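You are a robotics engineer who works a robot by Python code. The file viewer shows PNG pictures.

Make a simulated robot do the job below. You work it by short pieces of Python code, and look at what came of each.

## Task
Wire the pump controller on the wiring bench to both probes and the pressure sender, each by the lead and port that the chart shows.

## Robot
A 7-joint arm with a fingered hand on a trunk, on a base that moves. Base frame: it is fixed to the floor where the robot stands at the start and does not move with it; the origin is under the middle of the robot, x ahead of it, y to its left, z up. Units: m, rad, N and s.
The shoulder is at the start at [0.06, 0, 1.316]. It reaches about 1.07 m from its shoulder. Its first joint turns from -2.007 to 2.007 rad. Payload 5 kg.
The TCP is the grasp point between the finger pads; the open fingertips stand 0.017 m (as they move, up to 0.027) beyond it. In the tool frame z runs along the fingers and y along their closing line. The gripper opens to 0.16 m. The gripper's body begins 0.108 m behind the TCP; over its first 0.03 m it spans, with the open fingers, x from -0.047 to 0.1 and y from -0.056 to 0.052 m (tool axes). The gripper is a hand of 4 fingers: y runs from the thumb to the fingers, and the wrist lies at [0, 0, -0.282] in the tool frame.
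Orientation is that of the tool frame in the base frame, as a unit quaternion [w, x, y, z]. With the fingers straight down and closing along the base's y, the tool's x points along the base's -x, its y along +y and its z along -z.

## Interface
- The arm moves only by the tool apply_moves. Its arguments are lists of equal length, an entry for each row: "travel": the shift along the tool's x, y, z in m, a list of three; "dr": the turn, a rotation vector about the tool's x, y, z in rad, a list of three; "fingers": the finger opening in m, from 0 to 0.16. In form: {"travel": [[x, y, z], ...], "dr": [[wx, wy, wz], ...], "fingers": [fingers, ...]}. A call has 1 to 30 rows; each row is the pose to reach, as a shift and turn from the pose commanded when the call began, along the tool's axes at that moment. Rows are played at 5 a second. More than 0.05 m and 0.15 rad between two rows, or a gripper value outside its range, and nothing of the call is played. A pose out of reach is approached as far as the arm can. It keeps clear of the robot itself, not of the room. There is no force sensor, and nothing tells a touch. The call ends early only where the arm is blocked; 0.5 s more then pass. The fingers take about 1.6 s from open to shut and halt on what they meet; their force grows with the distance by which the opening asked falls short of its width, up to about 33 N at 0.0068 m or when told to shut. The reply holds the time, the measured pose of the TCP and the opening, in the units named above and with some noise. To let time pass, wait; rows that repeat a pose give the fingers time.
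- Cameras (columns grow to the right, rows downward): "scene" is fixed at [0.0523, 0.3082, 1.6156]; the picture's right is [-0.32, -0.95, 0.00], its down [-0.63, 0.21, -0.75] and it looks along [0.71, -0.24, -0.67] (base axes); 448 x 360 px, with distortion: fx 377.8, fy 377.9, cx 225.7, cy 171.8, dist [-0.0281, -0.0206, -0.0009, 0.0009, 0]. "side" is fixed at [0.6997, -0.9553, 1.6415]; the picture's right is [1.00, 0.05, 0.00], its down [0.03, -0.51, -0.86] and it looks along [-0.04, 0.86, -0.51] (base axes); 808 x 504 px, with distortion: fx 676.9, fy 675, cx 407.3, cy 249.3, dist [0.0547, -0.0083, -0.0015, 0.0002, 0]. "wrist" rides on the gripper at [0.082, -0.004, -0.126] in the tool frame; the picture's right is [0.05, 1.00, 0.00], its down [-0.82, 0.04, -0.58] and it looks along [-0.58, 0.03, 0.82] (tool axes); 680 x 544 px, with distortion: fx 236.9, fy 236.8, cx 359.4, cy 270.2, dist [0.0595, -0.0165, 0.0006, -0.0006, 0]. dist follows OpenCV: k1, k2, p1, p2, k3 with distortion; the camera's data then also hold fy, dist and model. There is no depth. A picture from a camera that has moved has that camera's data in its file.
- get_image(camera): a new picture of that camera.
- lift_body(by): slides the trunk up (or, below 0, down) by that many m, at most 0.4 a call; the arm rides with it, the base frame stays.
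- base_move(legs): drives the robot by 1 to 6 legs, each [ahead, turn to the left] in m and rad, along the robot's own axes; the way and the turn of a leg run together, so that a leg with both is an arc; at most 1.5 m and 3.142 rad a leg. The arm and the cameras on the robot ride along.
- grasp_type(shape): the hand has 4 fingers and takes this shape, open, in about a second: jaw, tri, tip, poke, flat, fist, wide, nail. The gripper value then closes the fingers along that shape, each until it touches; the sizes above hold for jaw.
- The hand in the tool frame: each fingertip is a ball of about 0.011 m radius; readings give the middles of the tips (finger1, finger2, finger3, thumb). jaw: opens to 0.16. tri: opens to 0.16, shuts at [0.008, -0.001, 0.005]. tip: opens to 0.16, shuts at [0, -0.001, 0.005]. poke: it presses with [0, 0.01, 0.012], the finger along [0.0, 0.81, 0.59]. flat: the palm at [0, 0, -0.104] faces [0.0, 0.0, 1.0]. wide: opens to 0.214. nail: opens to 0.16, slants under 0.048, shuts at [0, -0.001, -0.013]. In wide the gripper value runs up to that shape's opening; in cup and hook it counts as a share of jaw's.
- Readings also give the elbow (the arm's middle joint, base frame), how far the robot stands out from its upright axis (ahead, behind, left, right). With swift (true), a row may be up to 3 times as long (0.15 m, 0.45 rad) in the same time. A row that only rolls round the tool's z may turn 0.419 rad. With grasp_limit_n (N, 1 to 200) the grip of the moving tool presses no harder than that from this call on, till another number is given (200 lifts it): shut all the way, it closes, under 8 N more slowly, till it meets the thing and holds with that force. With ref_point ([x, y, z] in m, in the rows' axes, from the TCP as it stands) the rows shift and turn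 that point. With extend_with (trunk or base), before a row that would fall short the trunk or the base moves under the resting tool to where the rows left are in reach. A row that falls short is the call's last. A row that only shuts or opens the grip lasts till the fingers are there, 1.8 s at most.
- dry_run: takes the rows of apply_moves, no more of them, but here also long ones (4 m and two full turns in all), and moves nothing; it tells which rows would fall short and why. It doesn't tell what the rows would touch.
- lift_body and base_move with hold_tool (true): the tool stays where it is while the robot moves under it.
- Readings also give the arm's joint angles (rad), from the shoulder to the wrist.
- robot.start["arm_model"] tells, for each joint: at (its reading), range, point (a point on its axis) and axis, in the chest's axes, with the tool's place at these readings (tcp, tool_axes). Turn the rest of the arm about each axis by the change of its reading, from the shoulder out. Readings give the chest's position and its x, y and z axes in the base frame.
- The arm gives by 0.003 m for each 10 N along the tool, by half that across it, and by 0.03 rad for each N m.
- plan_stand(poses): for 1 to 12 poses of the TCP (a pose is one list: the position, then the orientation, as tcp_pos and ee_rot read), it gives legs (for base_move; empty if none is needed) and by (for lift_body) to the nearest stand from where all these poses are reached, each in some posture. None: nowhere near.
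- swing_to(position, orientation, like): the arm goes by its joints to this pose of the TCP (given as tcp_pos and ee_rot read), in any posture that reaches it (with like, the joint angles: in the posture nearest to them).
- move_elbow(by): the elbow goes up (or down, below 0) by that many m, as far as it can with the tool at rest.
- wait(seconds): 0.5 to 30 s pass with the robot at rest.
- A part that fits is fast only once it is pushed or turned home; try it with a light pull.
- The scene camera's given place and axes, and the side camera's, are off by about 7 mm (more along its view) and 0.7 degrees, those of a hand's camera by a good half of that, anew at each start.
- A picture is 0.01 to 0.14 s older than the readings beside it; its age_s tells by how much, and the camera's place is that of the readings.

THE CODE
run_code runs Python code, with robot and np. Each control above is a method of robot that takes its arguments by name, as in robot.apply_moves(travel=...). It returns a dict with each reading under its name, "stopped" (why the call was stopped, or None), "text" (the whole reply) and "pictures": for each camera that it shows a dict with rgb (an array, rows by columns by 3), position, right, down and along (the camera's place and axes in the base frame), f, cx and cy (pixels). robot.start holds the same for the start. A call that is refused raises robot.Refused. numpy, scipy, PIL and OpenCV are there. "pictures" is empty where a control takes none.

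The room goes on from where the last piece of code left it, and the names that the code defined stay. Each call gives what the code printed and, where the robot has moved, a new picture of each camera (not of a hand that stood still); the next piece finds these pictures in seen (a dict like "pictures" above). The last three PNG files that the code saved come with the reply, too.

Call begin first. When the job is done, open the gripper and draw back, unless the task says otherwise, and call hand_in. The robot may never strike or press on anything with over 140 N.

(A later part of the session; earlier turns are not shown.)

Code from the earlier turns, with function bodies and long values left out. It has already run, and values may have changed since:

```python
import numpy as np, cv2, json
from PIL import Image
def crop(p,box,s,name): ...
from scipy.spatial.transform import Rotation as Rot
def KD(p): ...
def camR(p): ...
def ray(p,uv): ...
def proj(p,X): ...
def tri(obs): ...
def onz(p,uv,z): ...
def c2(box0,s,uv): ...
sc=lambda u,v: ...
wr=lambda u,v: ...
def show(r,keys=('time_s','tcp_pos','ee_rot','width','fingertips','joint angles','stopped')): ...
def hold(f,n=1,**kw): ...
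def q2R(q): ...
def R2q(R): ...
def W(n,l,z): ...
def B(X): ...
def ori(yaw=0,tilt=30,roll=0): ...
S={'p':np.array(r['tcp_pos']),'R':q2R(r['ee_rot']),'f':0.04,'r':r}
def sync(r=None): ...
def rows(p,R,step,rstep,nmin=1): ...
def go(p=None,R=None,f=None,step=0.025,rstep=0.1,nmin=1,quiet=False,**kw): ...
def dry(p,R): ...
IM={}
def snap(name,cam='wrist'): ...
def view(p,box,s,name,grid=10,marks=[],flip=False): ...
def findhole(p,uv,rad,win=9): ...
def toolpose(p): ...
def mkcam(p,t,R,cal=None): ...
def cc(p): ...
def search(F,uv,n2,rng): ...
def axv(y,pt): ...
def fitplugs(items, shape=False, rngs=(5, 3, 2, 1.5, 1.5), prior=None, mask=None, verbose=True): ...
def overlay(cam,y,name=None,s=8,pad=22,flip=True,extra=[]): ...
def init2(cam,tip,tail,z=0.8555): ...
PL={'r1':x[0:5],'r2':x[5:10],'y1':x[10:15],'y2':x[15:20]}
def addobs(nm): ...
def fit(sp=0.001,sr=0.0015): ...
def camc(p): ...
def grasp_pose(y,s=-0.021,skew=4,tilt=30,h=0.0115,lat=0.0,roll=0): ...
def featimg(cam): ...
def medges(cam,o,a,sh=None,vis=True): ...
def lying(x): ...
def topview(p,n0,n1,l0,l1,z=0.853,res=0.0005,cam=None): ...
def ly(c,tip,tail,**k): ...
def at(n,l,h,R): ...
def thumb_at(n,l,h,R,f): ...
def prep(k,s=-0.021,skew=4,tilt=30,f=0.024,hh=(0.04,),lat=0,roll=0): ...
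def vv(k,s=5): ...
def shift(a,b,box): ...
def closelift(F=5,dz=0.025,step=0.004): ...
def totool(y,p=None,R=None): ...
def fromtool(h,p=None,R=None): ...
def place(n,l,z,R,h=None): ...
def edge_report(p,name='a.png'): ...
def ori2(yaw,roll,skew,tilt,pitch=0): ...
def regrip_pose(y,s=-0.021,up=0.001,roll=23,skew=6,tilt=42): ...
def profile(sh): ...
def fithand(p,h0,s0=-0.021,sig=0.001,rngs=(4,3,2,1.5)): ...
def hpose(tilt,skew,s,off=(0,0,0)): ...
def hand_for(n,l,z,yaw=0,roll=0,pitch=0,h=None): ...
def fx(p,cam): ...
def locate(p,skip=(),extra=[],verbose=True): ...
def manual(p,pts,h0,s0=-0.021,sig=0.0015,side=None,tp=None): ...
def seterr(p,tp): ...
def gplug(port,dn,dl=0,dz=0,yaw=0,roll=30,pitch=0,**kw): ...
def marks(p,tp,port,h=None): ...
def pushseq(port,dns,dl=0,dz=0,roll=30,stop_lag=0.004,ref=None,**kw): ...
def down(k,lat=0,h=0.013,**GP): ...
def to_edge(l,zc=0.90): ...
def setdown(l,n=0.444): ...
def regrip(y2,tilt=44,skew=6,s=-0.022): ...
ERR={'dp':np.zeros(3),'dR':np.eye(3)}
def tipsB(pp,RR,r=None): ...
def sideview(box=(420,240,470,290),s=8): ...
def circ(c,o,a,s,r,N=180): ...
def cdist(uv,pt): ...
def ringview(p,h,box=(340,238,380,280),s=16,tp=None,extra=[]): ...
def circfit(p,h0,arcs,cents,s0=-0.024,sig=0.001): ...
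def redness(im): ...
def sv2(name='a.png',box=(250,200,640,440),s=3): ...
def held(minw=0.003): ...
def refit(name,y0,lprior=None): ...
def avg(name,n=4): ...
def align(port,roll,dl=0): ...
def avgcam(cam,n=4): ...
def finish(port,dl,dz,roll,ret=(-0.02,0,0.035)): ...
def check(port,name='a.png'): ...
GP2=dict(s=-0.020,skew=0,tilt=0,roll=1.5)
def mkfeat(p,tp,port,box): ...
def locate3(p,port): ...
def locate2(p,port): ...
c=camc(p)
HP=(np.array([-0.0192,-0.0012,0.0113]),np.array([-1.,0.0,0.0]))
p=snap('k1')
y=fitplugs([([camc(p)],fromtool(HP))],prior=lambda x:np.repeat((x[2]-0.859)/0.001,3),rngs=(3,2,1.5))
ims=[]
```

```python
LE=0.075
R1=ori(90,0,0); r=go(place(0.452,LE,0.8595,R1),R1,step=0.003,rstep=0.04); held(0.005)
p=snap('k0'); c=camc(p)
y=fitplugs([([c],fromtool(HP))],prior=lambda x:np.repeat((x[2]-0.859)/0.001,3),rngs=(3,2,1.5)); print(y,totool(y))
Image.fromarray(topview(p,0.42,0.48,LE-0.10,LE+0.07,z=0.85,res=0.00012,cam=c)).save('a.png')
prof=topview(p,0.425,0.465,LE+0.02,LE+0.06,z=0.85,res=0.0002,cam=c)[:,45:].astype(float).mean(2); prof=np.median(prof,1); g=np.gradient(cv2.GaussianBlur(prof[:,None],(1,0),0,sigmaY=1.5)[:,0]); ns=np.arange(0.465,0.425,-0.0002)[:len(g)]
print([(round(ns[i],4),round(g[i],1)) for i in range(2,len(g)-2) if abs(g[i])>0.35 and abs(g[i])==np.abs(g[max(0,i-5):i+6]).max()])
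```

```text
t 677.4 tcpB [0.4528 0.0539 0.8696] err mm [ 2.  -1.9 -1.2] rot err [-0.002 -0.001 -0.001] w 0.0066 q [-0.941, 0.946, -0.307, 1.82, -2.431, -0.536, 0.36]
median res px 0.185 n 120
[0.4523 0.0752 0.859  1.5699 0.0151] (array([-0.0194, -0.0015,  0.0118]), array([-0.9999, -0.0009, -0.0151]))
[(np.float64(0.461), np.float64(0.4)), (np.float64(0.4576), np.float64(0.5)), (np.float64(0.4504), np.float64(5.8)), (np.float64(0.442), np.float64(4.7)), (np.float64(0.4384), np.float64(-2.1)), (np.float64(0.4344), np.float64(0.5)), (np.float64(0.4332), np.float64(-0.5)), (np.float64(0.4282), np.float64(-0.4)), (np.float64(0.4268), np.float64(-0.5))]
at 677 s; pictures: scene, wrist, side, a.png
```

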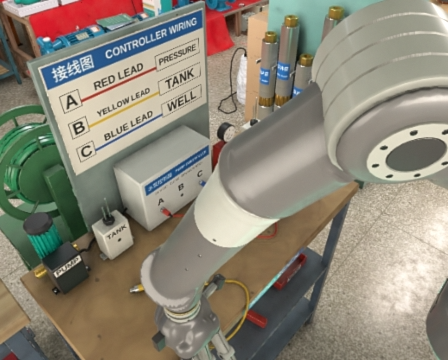

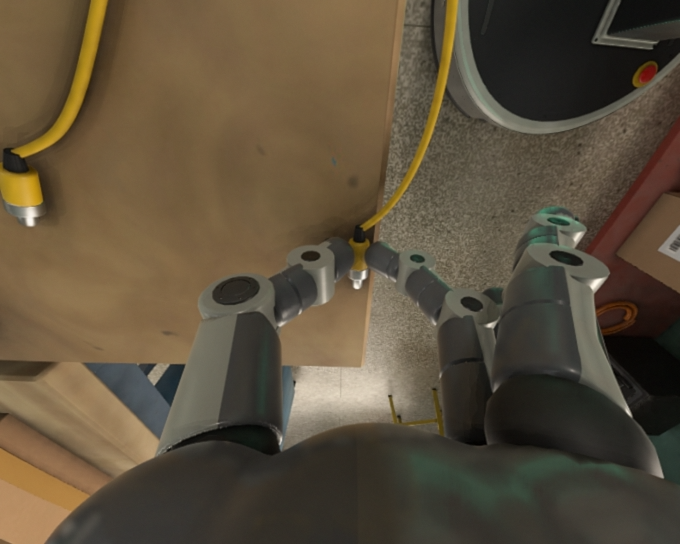

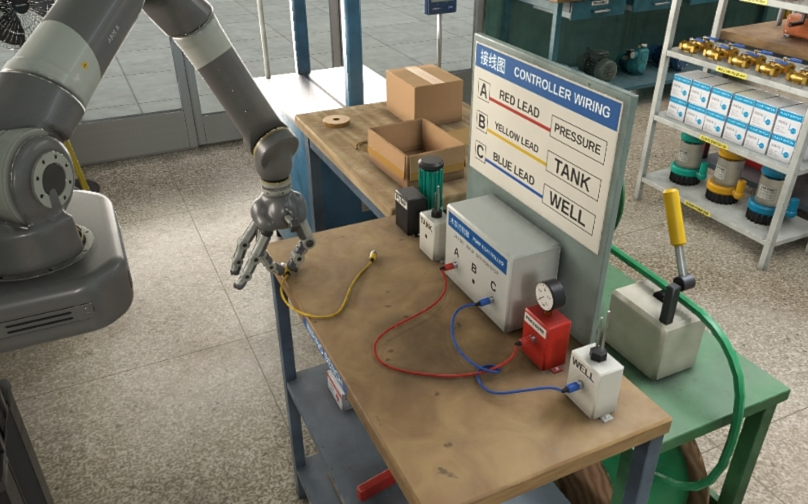

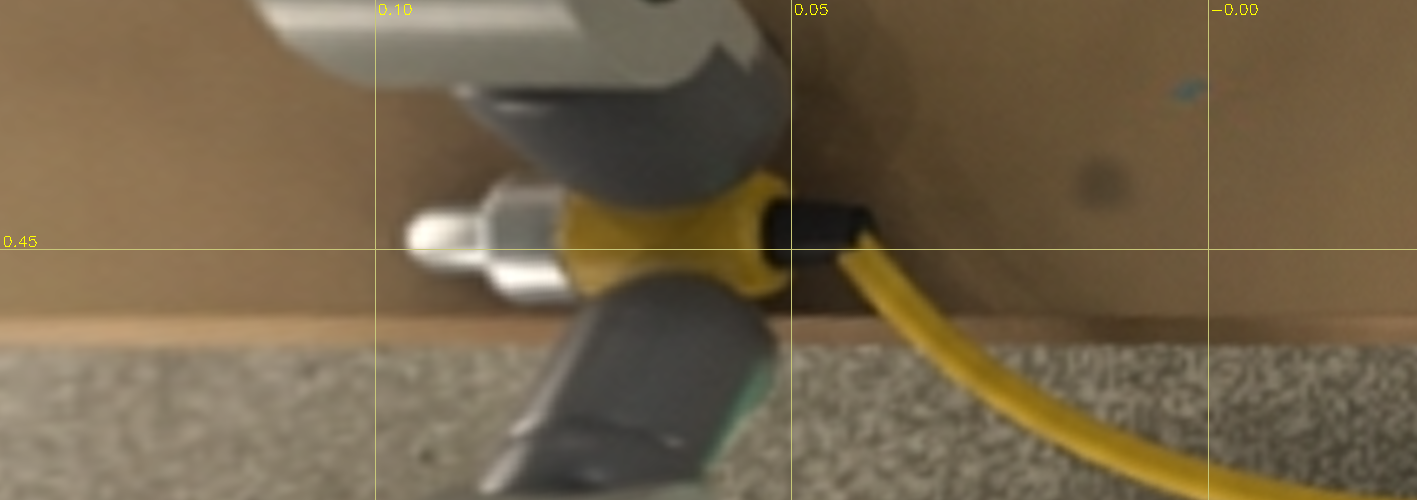

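```python
HP=(np.array([-0.0194,-0.0013,0.0115]),np.array([-1.,0.0,0.0]))
R1=ori(90,0,-5); r=go(place(0.4455,LE,0.8585,R1),R1,step=0.002,rstep=0.04); held(0.005)
Re=ori(90,0,-19); r=go(place(0.4437,LE,0.8578,Re),Re,step=0.002,rstep=0.04); held(0.005)
p=snap('k0'); y=fitplugs([([camc(p)],fromtool(HP))],prior=lambda x:np.repeat((x[2]-0.8575)/0.001,3),rngs=(3,2,1.5)); print(y,totool(y))
yy=np.array([0.4432,LE,0.857,np.pi/2,0])
pg,Rg=regrip_pose(yy,s=-0.0192,up=0.0005,roll=-19,tilt=0,skew=0); print(B(pg-S['p']))
r=go(S['p']+[0,0,-0.001],quiet=True)
r=go(pg,Rg,step=0.001,grasp_limit_n=1.5); print(r['fingertips'])
y3,a=refit('k1',np.r_[y[:2],0.857,y[3],0])
Image.fromarray(np.hstack([vv('k0'),vv('k1'),a])).save('a.png')
```

```text
t 678.5 tcpB [0.4444 0.0559 0.8698] err mm [ 1.2  0.3 -0. ] rot err [-0.    -0.003  0.   ] w 0.0066 q [-1.004, 0.923, -0.319, 1.901, -2.44, -0.387, 0.33]
t 680.2 tcpB [0.4382 0.055  0.8682] err mm [-0.5 -0.6 -0.1] rot err [-0.003 -0.001  0.003] w 0.0067 q [-1.154, 0.922, -0.351, 2.044, -2.454, -0.016, 0.271]
median res px 0.252 n 124
[0.4442 0.0752 0.8575 1.5751 0.0143] (array([-0.0196, -0.0017,  0.012 ]), array([-0.9999, -0.0006, -0.0149]))
[ 0.0022  0.0002 -0.0062]
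t 682.3 tcpB [0.4421 0.0556 0.8651] err mm [ 1.1 -0.2  3.1] rot err [-0.    -0.004  0.001] w 0.0087 q [-1.15, 0.932, -0.347, 2.035, -2.452, -0.009, 0.267]
[[0.0305, 0.1193, -0.0094], [0.0002, 0.0136, 0.0061], [-0.0303, 0.1163, -0.0078], [-0.0001, -0.0177, 0.0031]]
median res px 0.316 n 130
[0.4451 0.0749 0.8548 1.586  0.0005] 90.9 (array([-0.0191, -0.0016,  0.0082]), array([-0.9999,  0.0142, -0.0055]))
at 682 s; pictures: scene, wrist, side, a.png
```

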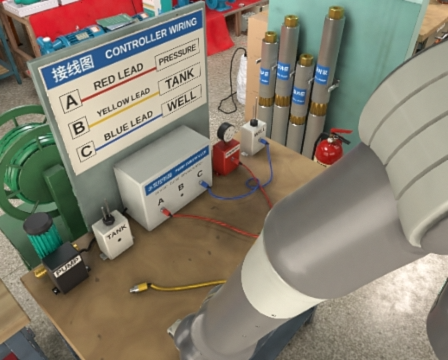

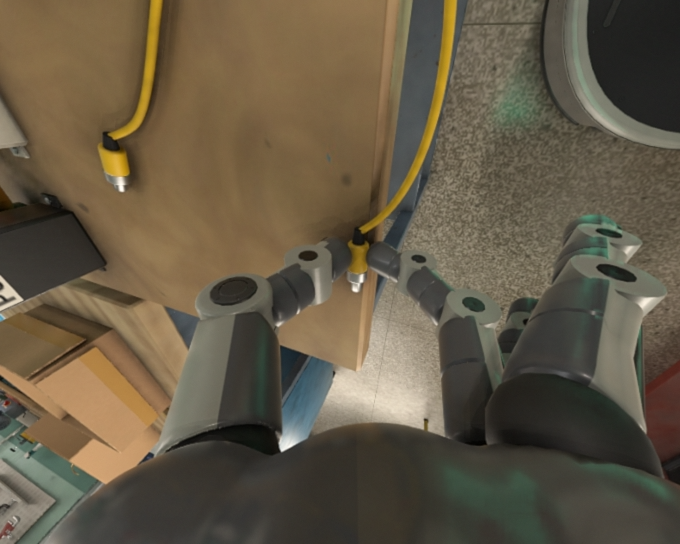

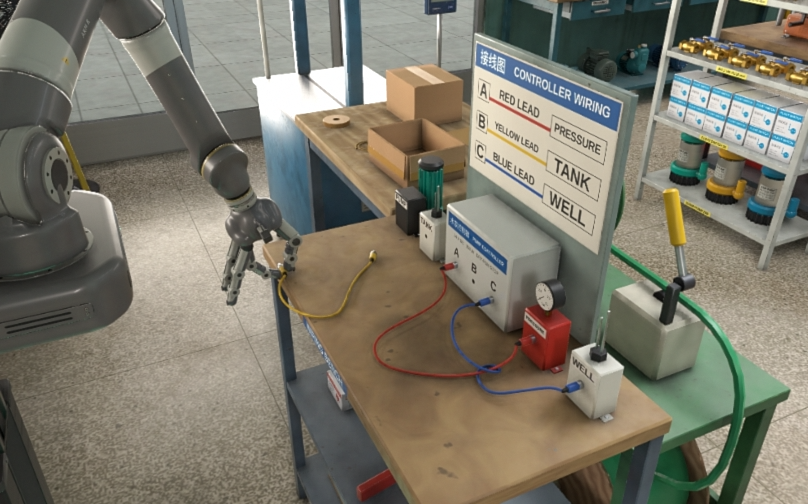

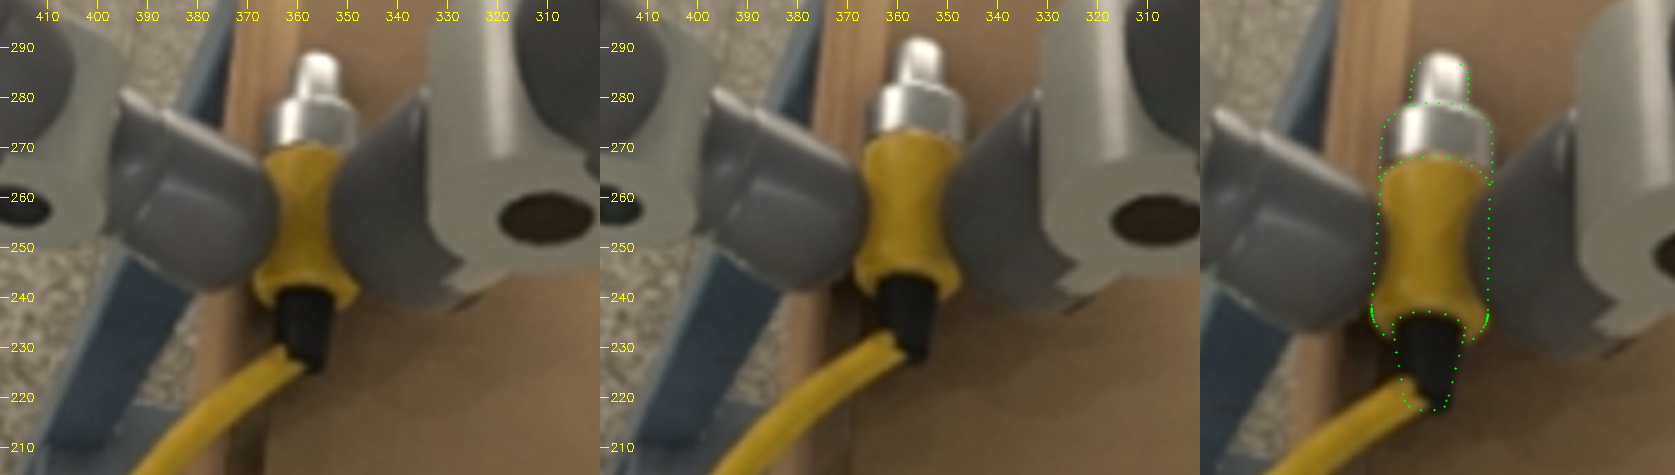

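```python
r=go(S['p']+W(-0.0022,0,0),step=0.001); print(r['fingertips'])
y3,a=refit('k1',np.r_[y3[0]-0.002,y3[1],0.857,y3[3],0])
Image.fromarray(np.hstack([vv('k1'),a])).save('a.png')
```

```text
t 683.3 tcpB [0.4411 0.0551 0.8652] err mm [ 2.4 -0.7  3.2] rot err [-0.001 -0.007  0.003] w 0.0081 q [-1.15, 0.93, -0.346, 2.04, -2.452, -0.002, 0.265]
[[0.0304, 0.1173, -0.0099], [0.0002, 0.0136, 0.0061], [-0.03, 0.1164, -0.0093], [-0.0003, -0.0191, 0.0046]]
median res px 0.311 n 128
[0.4436 0.0752 0.8548 1.5899 0.0033] 91.1 (array([-0.0194, -0.0022,  0.0085]), array([-0.9998,  0.017 , -0.0094]))
at 683 s; pictures: scene, wrist, side, a.png
```

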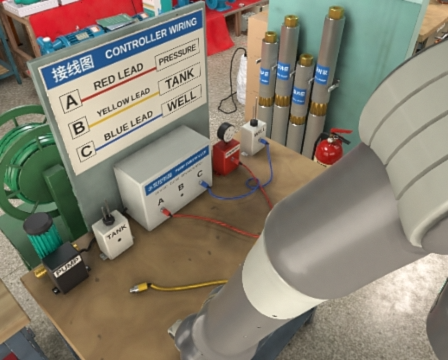

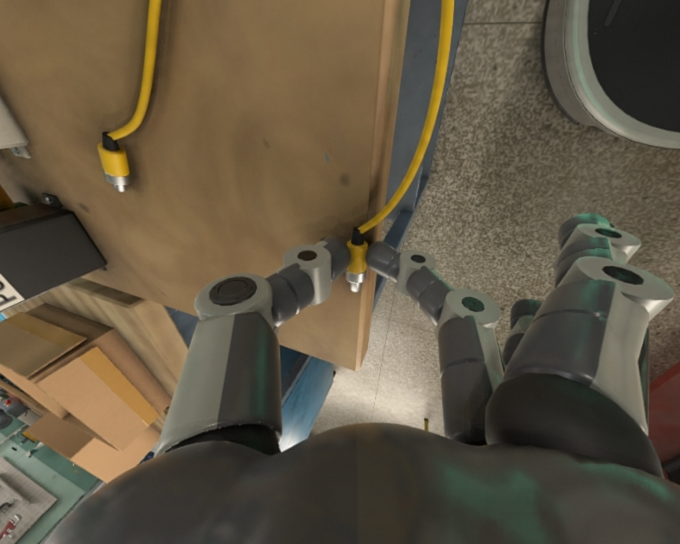

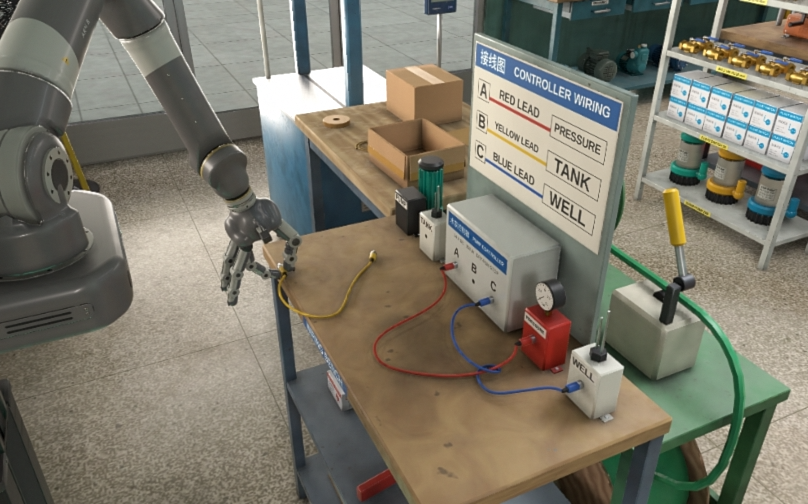

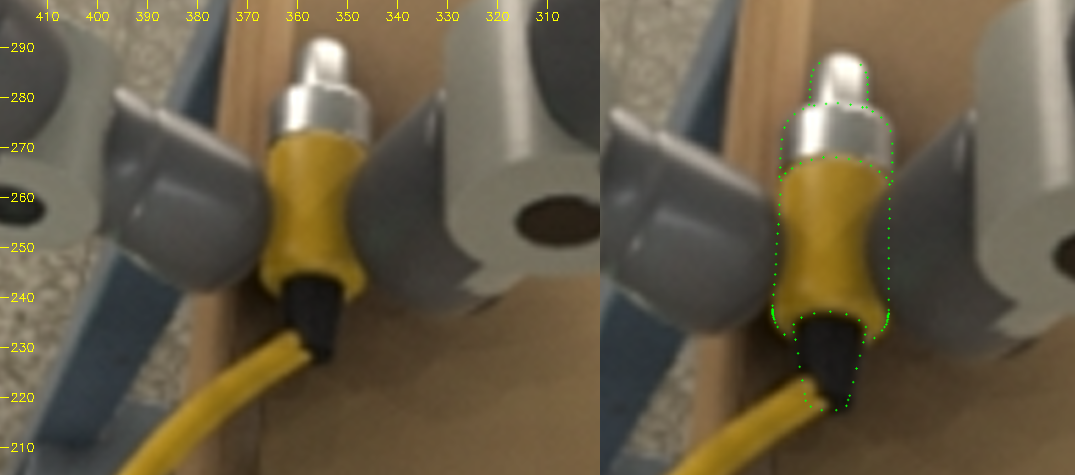

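```python
r=go(S['p']+W(0.0012,0,0.001),step=0.001)
r=go(f=0.0145,nmin=3); print(r['fingertips']); p=snap('k0')
r=go(S['p']+W(0,0,-0.001),step=0.001)
r=go(f=0.0,grasp_limit_n=1.5); r=go(nmin=2); print(r['fingertips'])
y3,a=refit('k1',np.r_[y3[0]-0.001,y3[1],0.857,y3[3],0])
Image.fromarray(np.hstack([vv('k0'),vv('k1'),a])).save('a.png')
```

```text
t 683.9 tcpB [0.4413 0.055  0.8654] err mm [ 1.4 -0.8  2.4] rot err [-0.002 -0.005  0.003] w 0.0076 q [-1.15, 0.93, -0.347, 2.039, -2.45, -0.005, 0.265]
t 685.1 tcpB [0.4389 0.0544 0.8606] err mm [-1.  -1.4 -2.4] rot err [-0.002  0.002  0.001] w 0.0135 q [-1.145, 0.935, -0.342, 2.037, -2.45, -0.007, 0.264]
[[0.0307, 0.1221, -0.0128], [-0.0004, 0.0187, 0.0073], [-0.0302, 0.1218, -0.0125], [-0.0004, -0.0204, 0.005]]
t 686.0 tcpB [0.4404 0.0542 0.8608] err mm [ 0.5 -1.6 -1.2] rot err [-0.002  0.002  0.001] w 0.0134 q [-1.145, 0.937, -0.34, 2.035, -2.45, -0.005, 0.264]
t 686.9 tcpB [0.4404 0.0543 0.8611] err mm [ 0.5 -1.5 -0.9] rot err [-0.005 -0.     0.   ] w 0.0109 q [-1.147, 0.937, -0.34, 2.035, -2.45, -0.005, 0.264]
t 687.4 tcpB [0.4405 0.0544 0.8611] err mm [ 0.5 -1.4 -0.9] rot err [-0.005 -0.     0.   ] w 0.011 q [-1.145, 0.937, -0.34, 2.035, -2.45, -0.005, 0.264]
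[[0.0308, 0.1186, -0.0107], [-0.0009, 0.016, 0.0067], [-0.0299, 0.1188, -0.0098], [-0.0009, -0.0189, 0.0042]]
median res px 0.249 n 128
[0.4385 0.0772 0.857  1.7469 0.0021] 100.1 (array([-0.0214,  0.003 ,  0.0043]), array([-0.9845,  0.165 , -0.0591]))
at 687 s; pictures: scene, wrist, side, a.png
```

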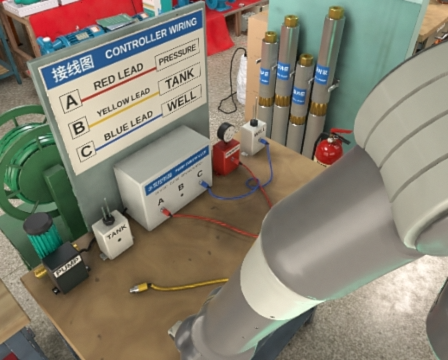

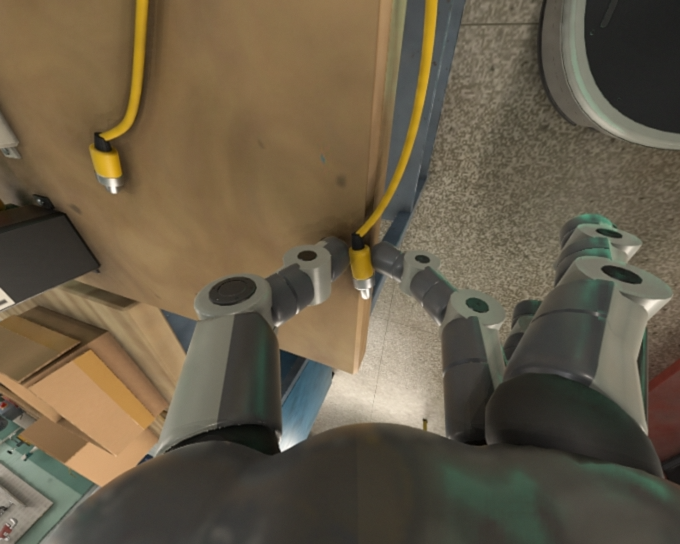

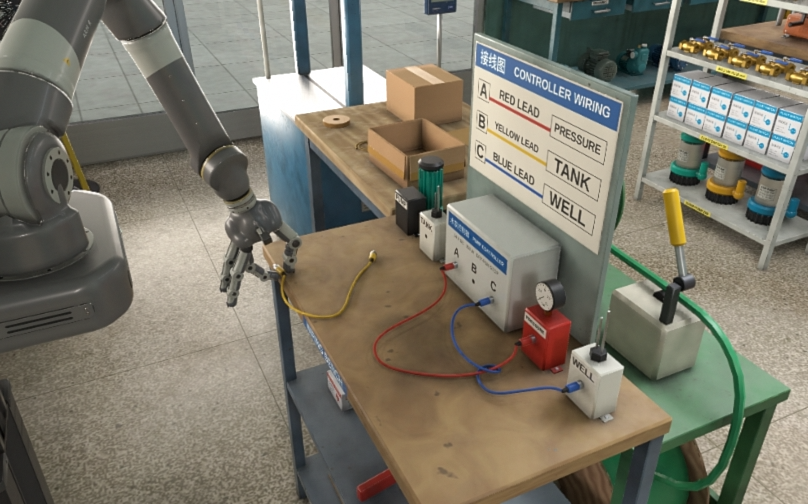

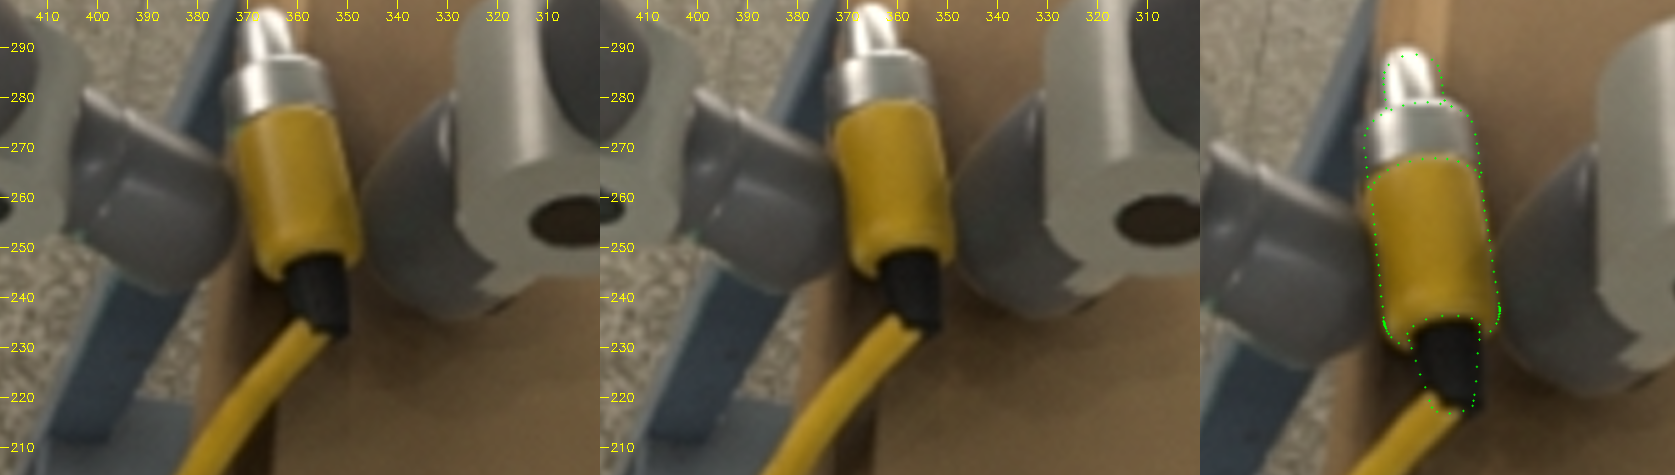

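```python
yy=np.array([0.4428,0.0772,0.857,np.pi/2,0])
r=go(*regrip_pose(yy,s=-0.0214,up=0.0,roll=-19,tilt=-3,skew=-9),rstep=0.04)
y3,a=refit('k0',yy)
r=go(*regrip_pose(yy,s=-0.0214,up=0.0,roll=-19,tilt=22,skew=-9),rstep=0.04); p=snap('k1')
dry(*regrip_pose(yy,s=-0.0214,up=0.0,roll=-19,tilt=45,skew=-9))
Image.fromarray(np.hstack([a,vv('k1')])).save('a.png')
```

```text
t 688.9 tcpB [0.4413 0.0555 0.8611] err mm [ 0.6 -0.6 -0.5] rot err [-0.001 -0.001  0.004] w 0.0114 q [-1.265, 0.986, -0.464, 1.997, -2.314, -0.127, 0.419]
median res px 0.345 n 133
[0.4416 0.0773 0.857  1.6212 0.0057] 92.9 (array([-0.021 ,  0.004 ,  0.0035]), array([-0.9768,  0.2014, -0.073 ]))
t 691.6 tcpB [0.4413 0.0512 0.8615] err mm [ 0.8 -2.9  0.4] rot err [-0.006 -0.009  0.002] w 0.0119 q [0.047, 1.147, 0.693, 2.229, -2.862, 0.784, -0.457]
would fall short: row 1, 2, 3 (row 1: joint 5 at its end (1 is at the shoulder); short by 0.001 m and 0.105 rad; another posture of the arm reaches the last pose; with extend_with the robot looks for a place from which the rows are in reach)
fingertips at the last pose, as now bent (base frame): [[0.27, 0.197, 0.806], [0.347, 0.258, 0.85], [0.242, 0.23, 0.848], [0.378, 0.268, 0.863]]
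at 692 s; pictures: scene, wrist, side, a.png
```

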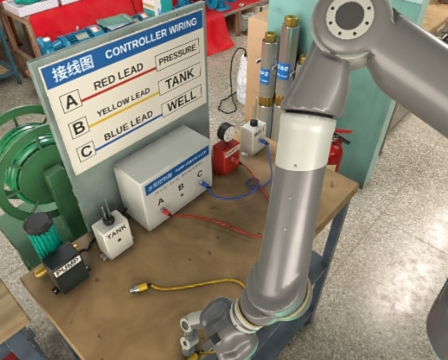

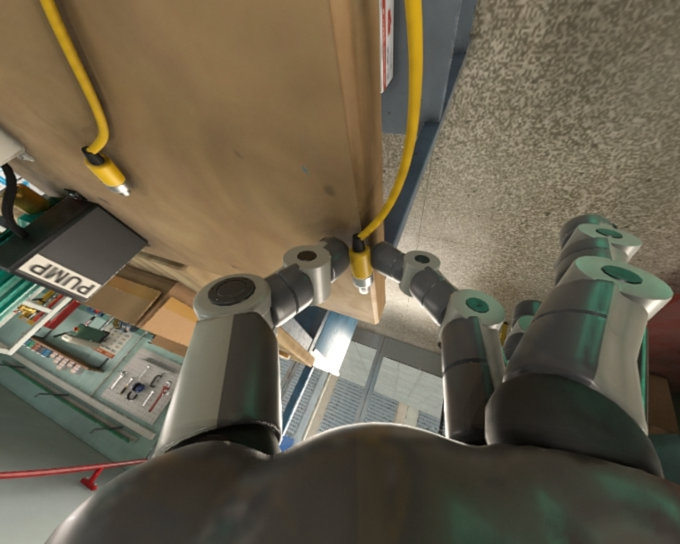

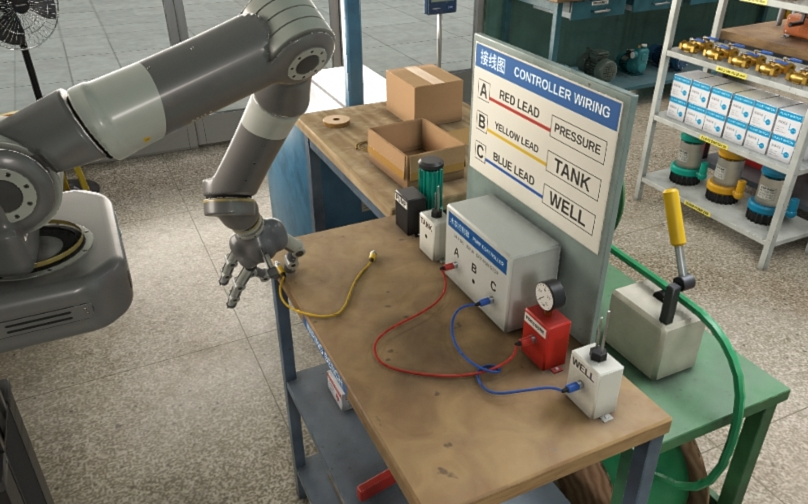

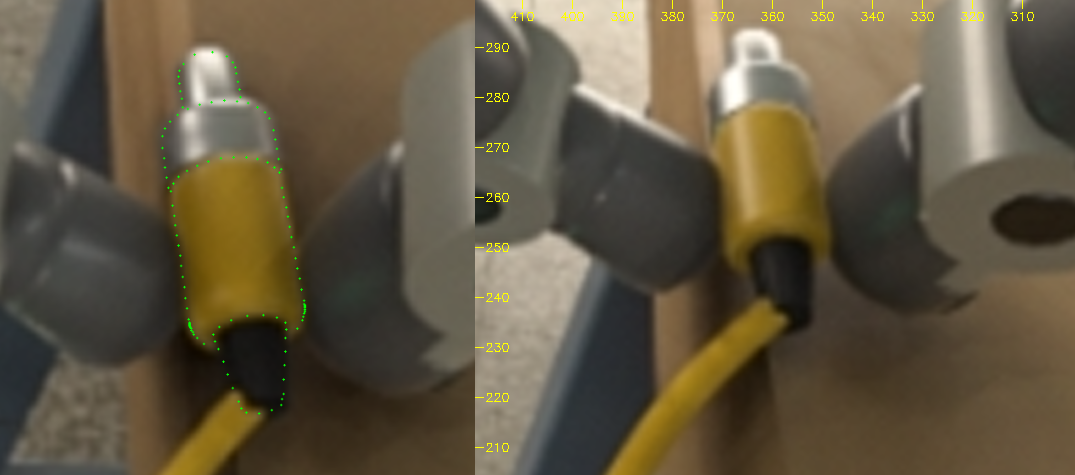

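```python
p=avg('k1'); c=camc(p)
for t0 in (8,14,20):
    h,im=fithand(p,hpose(t0,-10,-0.0215),s0=-0.0215,rngs=(4,3,2,1.5)); print(fromtool(h))
Image.fromarray(im).save('a.png')
```

```text
median res px 0.295 n 125
hand: tilt 6.9 skew -9.6 s -21.4 off [-0.  -0.1 -0.1]
[0.4406 0.0765 0.862  1.6732 0.24  ]
median res px 0.284 n 125
hand: tilt 6.8 skew -10.0 s -21.4 off [-0.  -0.1 -0.1]
[0.4405 0.0765 0.8619 1.6787 0.2388]
median res px 0.287 n 125
hand: tilt 6.7 skew -10.1 s -21.4 off [-0.  -0.1 -0.1]
[0.4404 0.0765 0.862  1.6821 0.2396]
at 692 s; pictures: a.png
```

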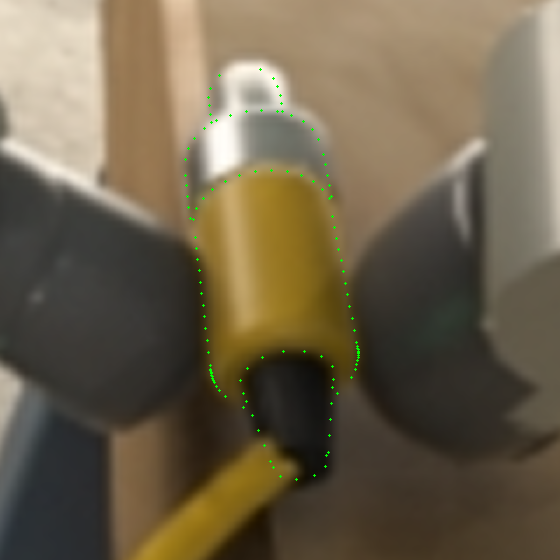

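```python
def drypath(poses):
    tr=[];dr=[]
    for pp,RR in poses:
        tr.append((S['R'].T@(pp-S['p'])).tolist()); dr.append(Rot.from_matrix(S['R'].T@RR).as_rotvec().tolist())
    r=robot.dry_run(travel=tr,dr=dr,fingers=[S['f']]*len(tr)); return r['text'].split('fingertips')[0][:260]
for l_ in (0.077,0.0,-0.08,-0.16):
    for sk in (0,6):
        yy=np.array([0.4428,l_,0.857,np.pi/2,0])
        ps=[regrip_pose(yy,s=-0.0214,up=0.0,roll=-19,tilt=t,skew=sk) for t in (0,10,20,30,38,45)]
        print(l_,sk,drypath(ps))
yy=np.array([0.4428,0.077,0.857,np.pi/2,0])
print(drypath([regrip_pose(yy,s=-0.0214,up=0.0,roll=-19,tilt=t,skew=sk) for t,sk in ((22,0),(22,6),(30,6),(38,6),(45,6))]))
```

```text
0.077 0 every row is in reach

0.077 6 every row is in reach

0.0 0 every row is in reach

0.0 6 every row is in reach

-0.08 0 every row is in reach

-0.08 6 every row is in reach

-0.16 0 every row is in reach

-0.16 6 every row is in reach

every row is in reach
at 692 s; pictures: scene, wrist, side
```

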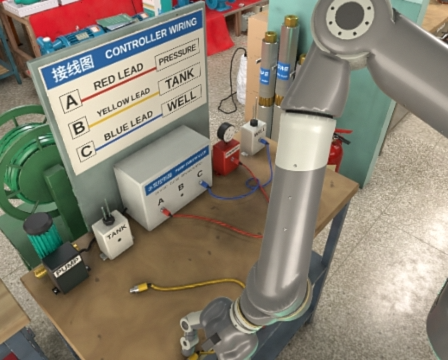

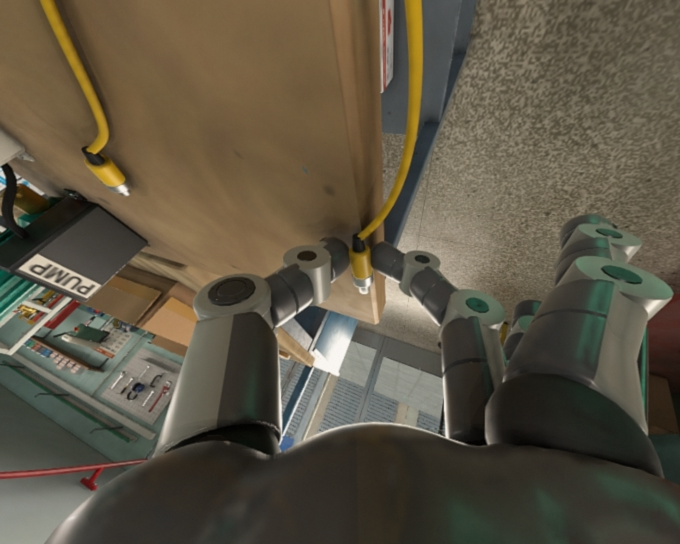

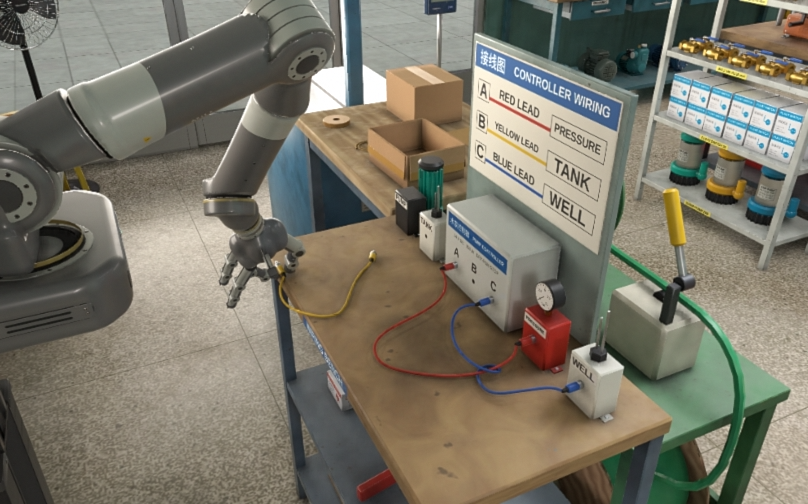

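```python
HP=h
pp,RR=hand_for(0.4435,0.0765,0.8585,yaw=90,roll=-19); r=go(pp,RR,rstep=0.04,step=0.002)
pp,RR=hand_for(0.4455,0.0765,0.8572,yaw=85,roll=-19); r=go(pp,RR,rstep=0.04,step=0.002)
y3,a=refit('k0',fromtool(HP))
r=go(f=0.0165,nmin=3); p=snap('k1')
y4,b=refit('k1',y3)
Image.fromarray(np.hstack([a,b,vv('k1')])).save('a.png')
```

```text
t 693.5 tcpB [0.4416 0.0545 0.8623] err mm [ 0.2 -0.1 -0.8] rot err [-0.003 -0.003 -0.004] w 0.0118 q [-0.227, 1.03, 0.602, 2.108, -2.248, 0.747, -0.688]
t 694.4 tcpB [0.4417 0.0545 0.8622] err mm [ 0.2 -0.4  0.4] rot err [-0.003 -0.001  0.   ] w 0.0118 q [-0.237, 1.04, 0.613, 2.098, -2.222, 0.787, -0.646]
median res px 0.304 n 129
[0.445  0.0748 0.859  1.4723 0.0075] 84.4 (array([-0.0195,  0.0028,  0.0055]), array([-0.9803,  0.1626,  0.112 ]))
t 695.8 tcpB [0.4412 0.0538 0.8614] err mm [-0.3 -1.  -0.4] rot err [-0.001  0.     0.001] w 0.0164 q [-0.239, 1.04, 0.611, 2.096, -2.22, 0.787, -0.644]
median res px 0.227 n 122
[ 0.4413  0.0779  0.857   1.7202 -0.0006] 98.6 (array([-0.0213,  0.0076,  0.0064]), array([-0.9207,  0.3891,  0.0321]))
at 696 s; pictures: scene, wrist, side, a.png
```

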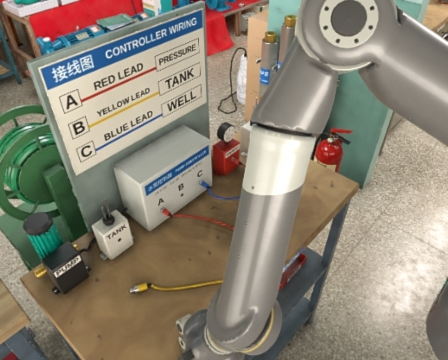

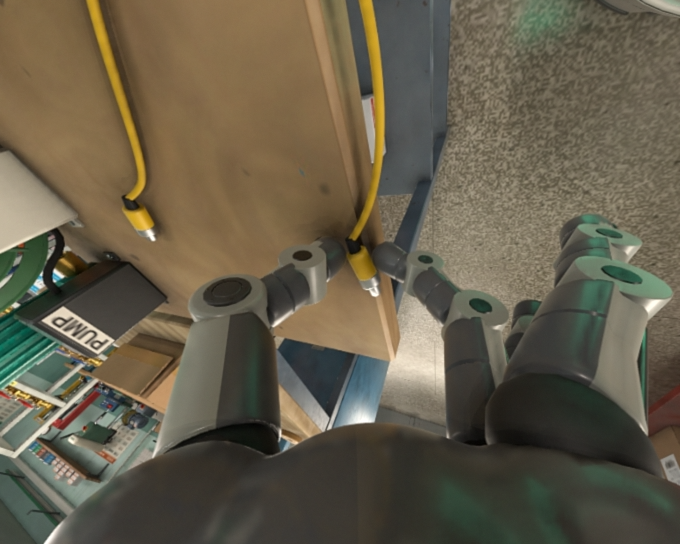

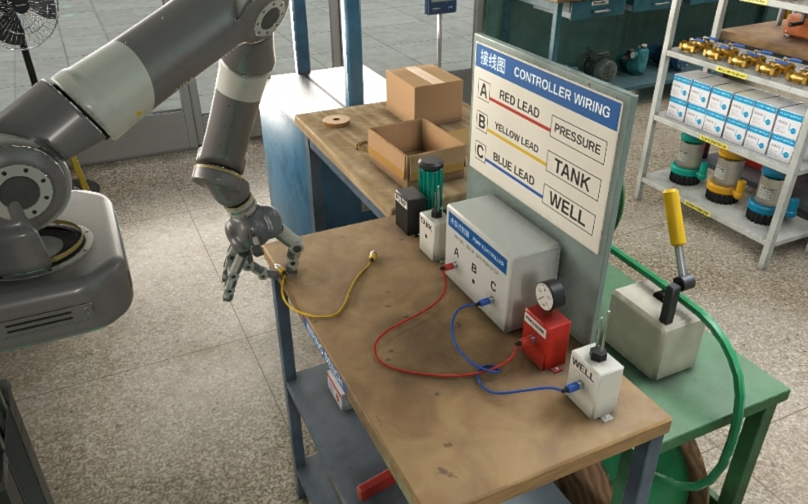

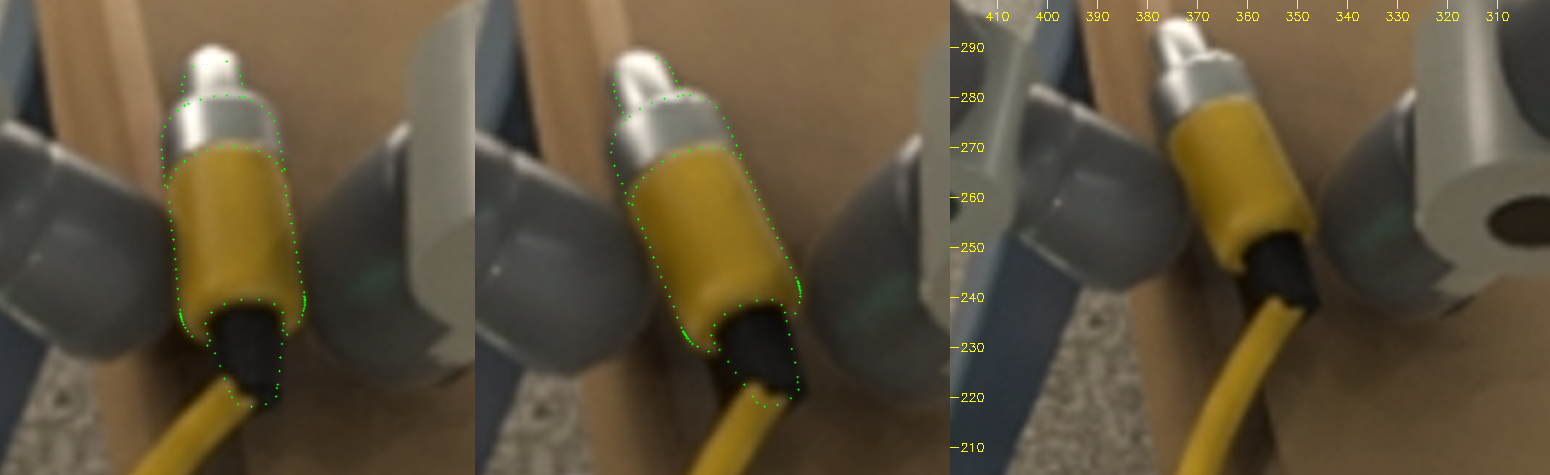

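```python
yy=np.array([0.4410,0.0779,0.857,np.radians(98.6),0])
print(drypath([regrip_pose(yy,s=-0.0205,up=0.0007,roll=-19,tilt=t,skew=sk) for t,sk in ((5,0),(15,2),(25,3),(35,3),(44,3))]))
r=go(*regrip_pose(yy,s=-0.020,up=0.001,roll=-19,tilt=5,skew=0),rstep=0.04)
y3,a=refit('k0',y4)
r=go(*regrip_pose(yy,s=-0.020,up=0.001,roll=-19,tilt=22,skew=2),rstep=0.04)
y4,b=refit('k1',y3)
Image.fromarray(np.hstack([a,b,vv('k1')])).save('a.png')
```

```text
every row is in reach

t 699.2 tcpB [0.4419 0.055  0.8611] err mm [ 0.2 -2.4 -1.4] rot err [-0.002  0.001 -0.003] w 0.0164 q [-0.278, 0.988, 0.524, 2.096, -2.19, 0.604, -0.953]
median res px 0.24 n 128
[ 0.4376  0.0788  0.8583  1.8389 -0.0021] 105.4 (array([-0.0214,  0.0021,  0.0056]), array([-0.9924,  0.1121,  0.0504]))
t 701.2 tcpB [0.4426 0.0547 0.8616] err mm [ 0.5 -1.2 -0.6] rot err [-0.005  0.002  0.001] w 0.0161 q [0.099, 1.129, 0.698, 2.164, -2.691, 0.504, -0.82]
median res px 0.229 n 118
[0.4376 0.0796 0.8571 1.8462 0.0079] 105.8 (array([-0.0207,  0.0016,  0.0132]), array([-0.9411,  0.0809,  0.3283]))
at 701 s; pictures: scene, wrist, side, a.png
```

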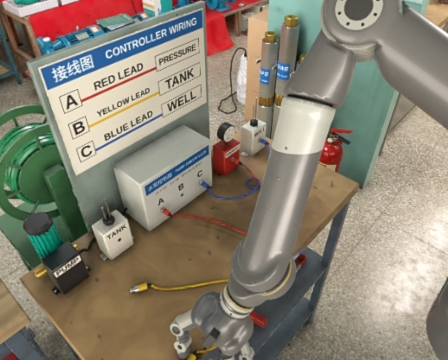

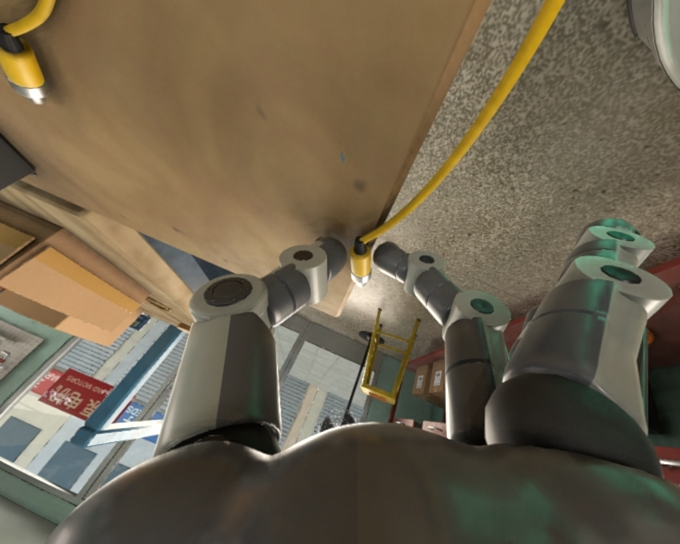

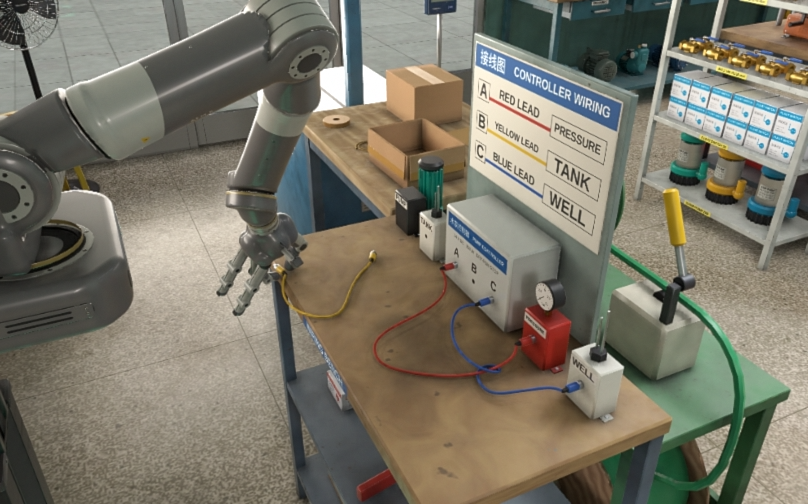

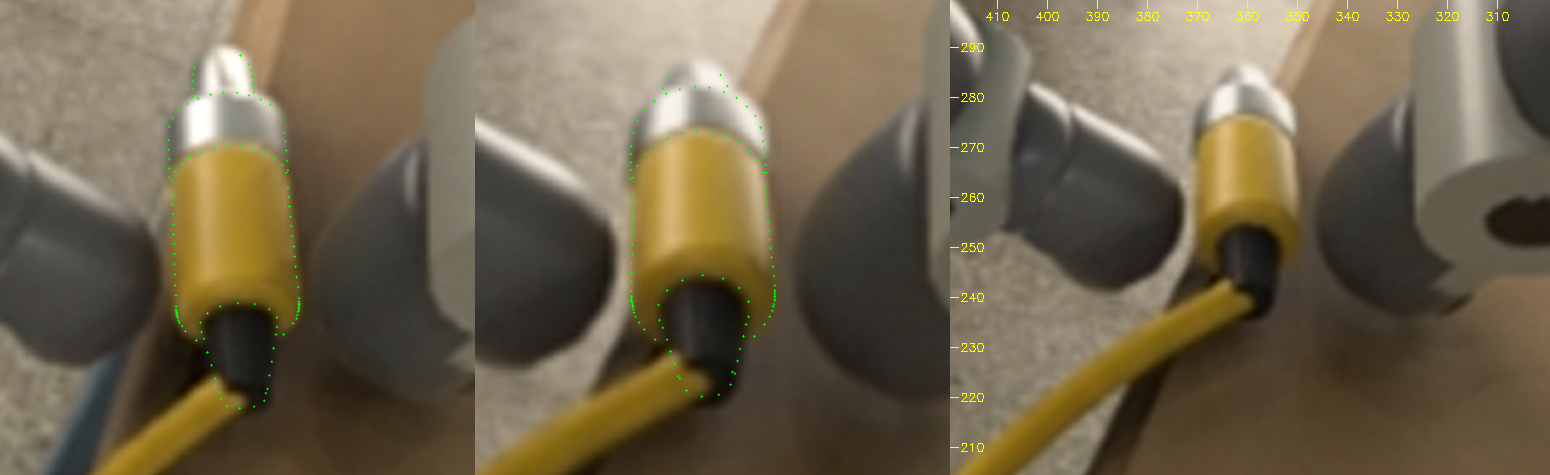

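```python
yy=np.array([0.4376,0.0792,0.857,np.radians(105.8),0])
t_=drypath([regrip_pose(yy,s=-0.0205,up=0.0003,roll=-19,tilt=t,skew=sk) for t,sk in ((26,1),(32,2),(38,2),(42,2))]); print(t_)
if 'every row' in t_:
    r=go(*regrip_pose(yy,s=-0.0205,up=0.0003,roll=-19,tilt=42,skew=2),rstep=0.04)
    y4,b=refit('k1',y4,0.0792)
    Image.fromarray(np.hstack([b,vv('k1')])).save('a.png')
```

```text
every row is in reach

t 703.9 tcpB [0.4421 0.0542 0.8604] err mm [-0.4 -1.6 -0.3] rot err [-0.002 -0.003 -0.003] w 0.0157 q [0.468, 1.382, 0.815, 2.059, -2.649, 0.07, -1.175]
median res px 0.3 n 113
[0.4379 0.0792 0.8582 1.8392 0.0328] 105.4 (array([-0.0156, -0.0018,  0.0181]), array([-0.761 , -0.0525,  0.6466]))
at 704 s; pictures: scene, wrist, side, a.png
```

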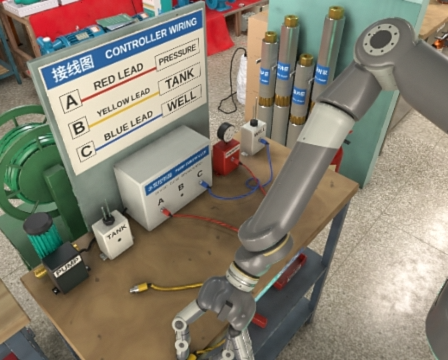

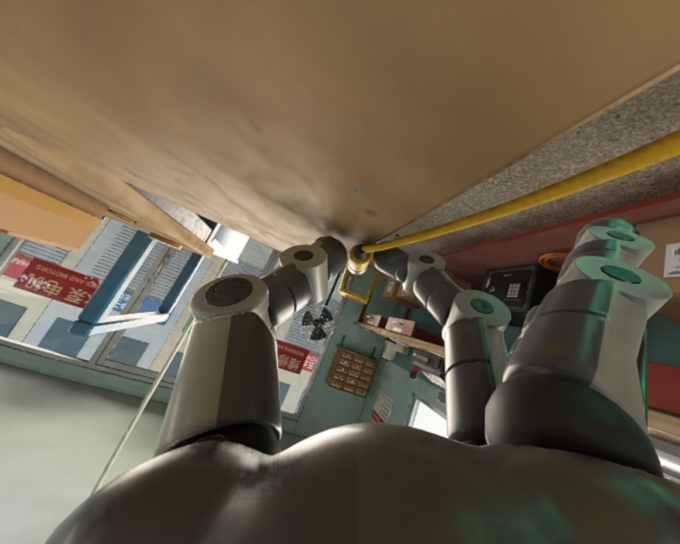

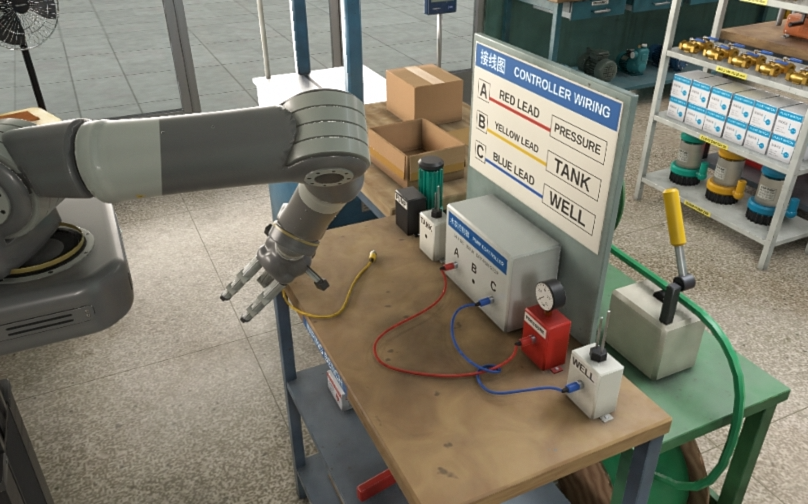

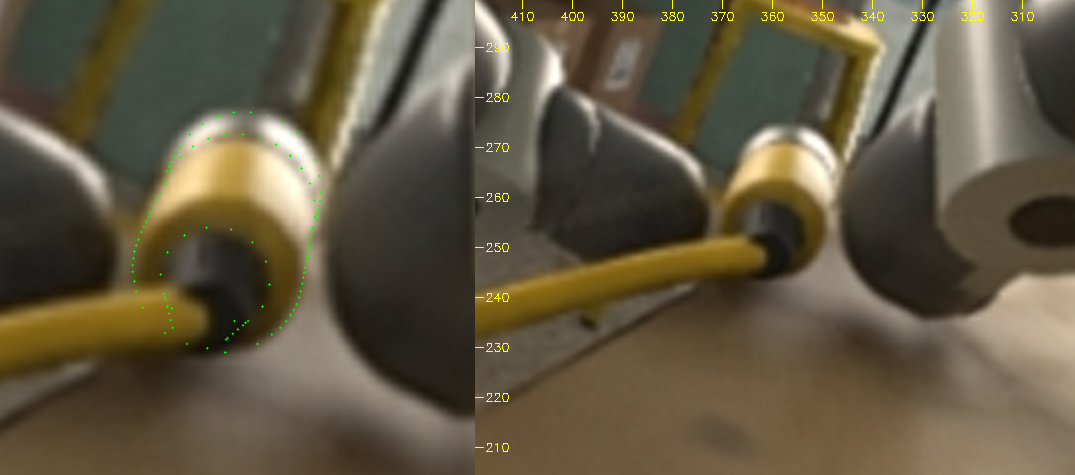

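```python
r=go(f=0.0,grasp_limit_n=20); p=snap('k0')
r=go(S['p']+W(0,0,0.025),step=0.005); p=snap('k1'); print(r['fingertips'])
HP=hpose(40.5,2.5,-0.021)
Image.fromarray(np.hstack([view(IM[k],(335,235,385,285),12,None,flip=True,grid=5) for k in('k0','k1')])).save('a.png')
print(drypath([hand_for(*w_) for w_ in [(0.47,0.075,0.94,95,-10),(0.52,0.06,0.98,70,0),(0.57,0.04,0.99,40,10),(0.63,0.01,0.98,15,20),(0.69,-0.01,0.93,0,30),(0.76,-0.01,0.9,0,30)]]))
```

```text
t 704.8 tcpB [0.443  0.054  0.8596] err mm [ 0.5 -1.8 -1.1] rot err [-0.    -0.006 -0.006] w 0.008 q [0.471, 1.384, 0.817, 2.061, -2.651, 0.073, -1.178]
t 706.2 tcpB [0.4428 0.0549 0.8841] err mm [ 0.3 -0.9 -1.6] rot err [-0.005 -0.002 -0.005] w 0.0074 q [0.468, 1.316, 0.831, 2.096, -2.613, 0.058, -1.152]
[[0.0301, 0.1024, 0.0025], [-0.0004, 0.0143, 0.0073], [-0.0299, 0.0958, 0.0036], [0.0001, -0.0188, 0.0038]]
would fall short: row 5, 6 (row 5: joint 5 at its end (1 is at the shoulder); short by 0.023 m and 0.087 rad; another posture of the arm reaches the last pose; with extend_with the robot looks for a place from which the rows are in reach)
at 706 s; pictures: scene, wrist, side, a.png
```

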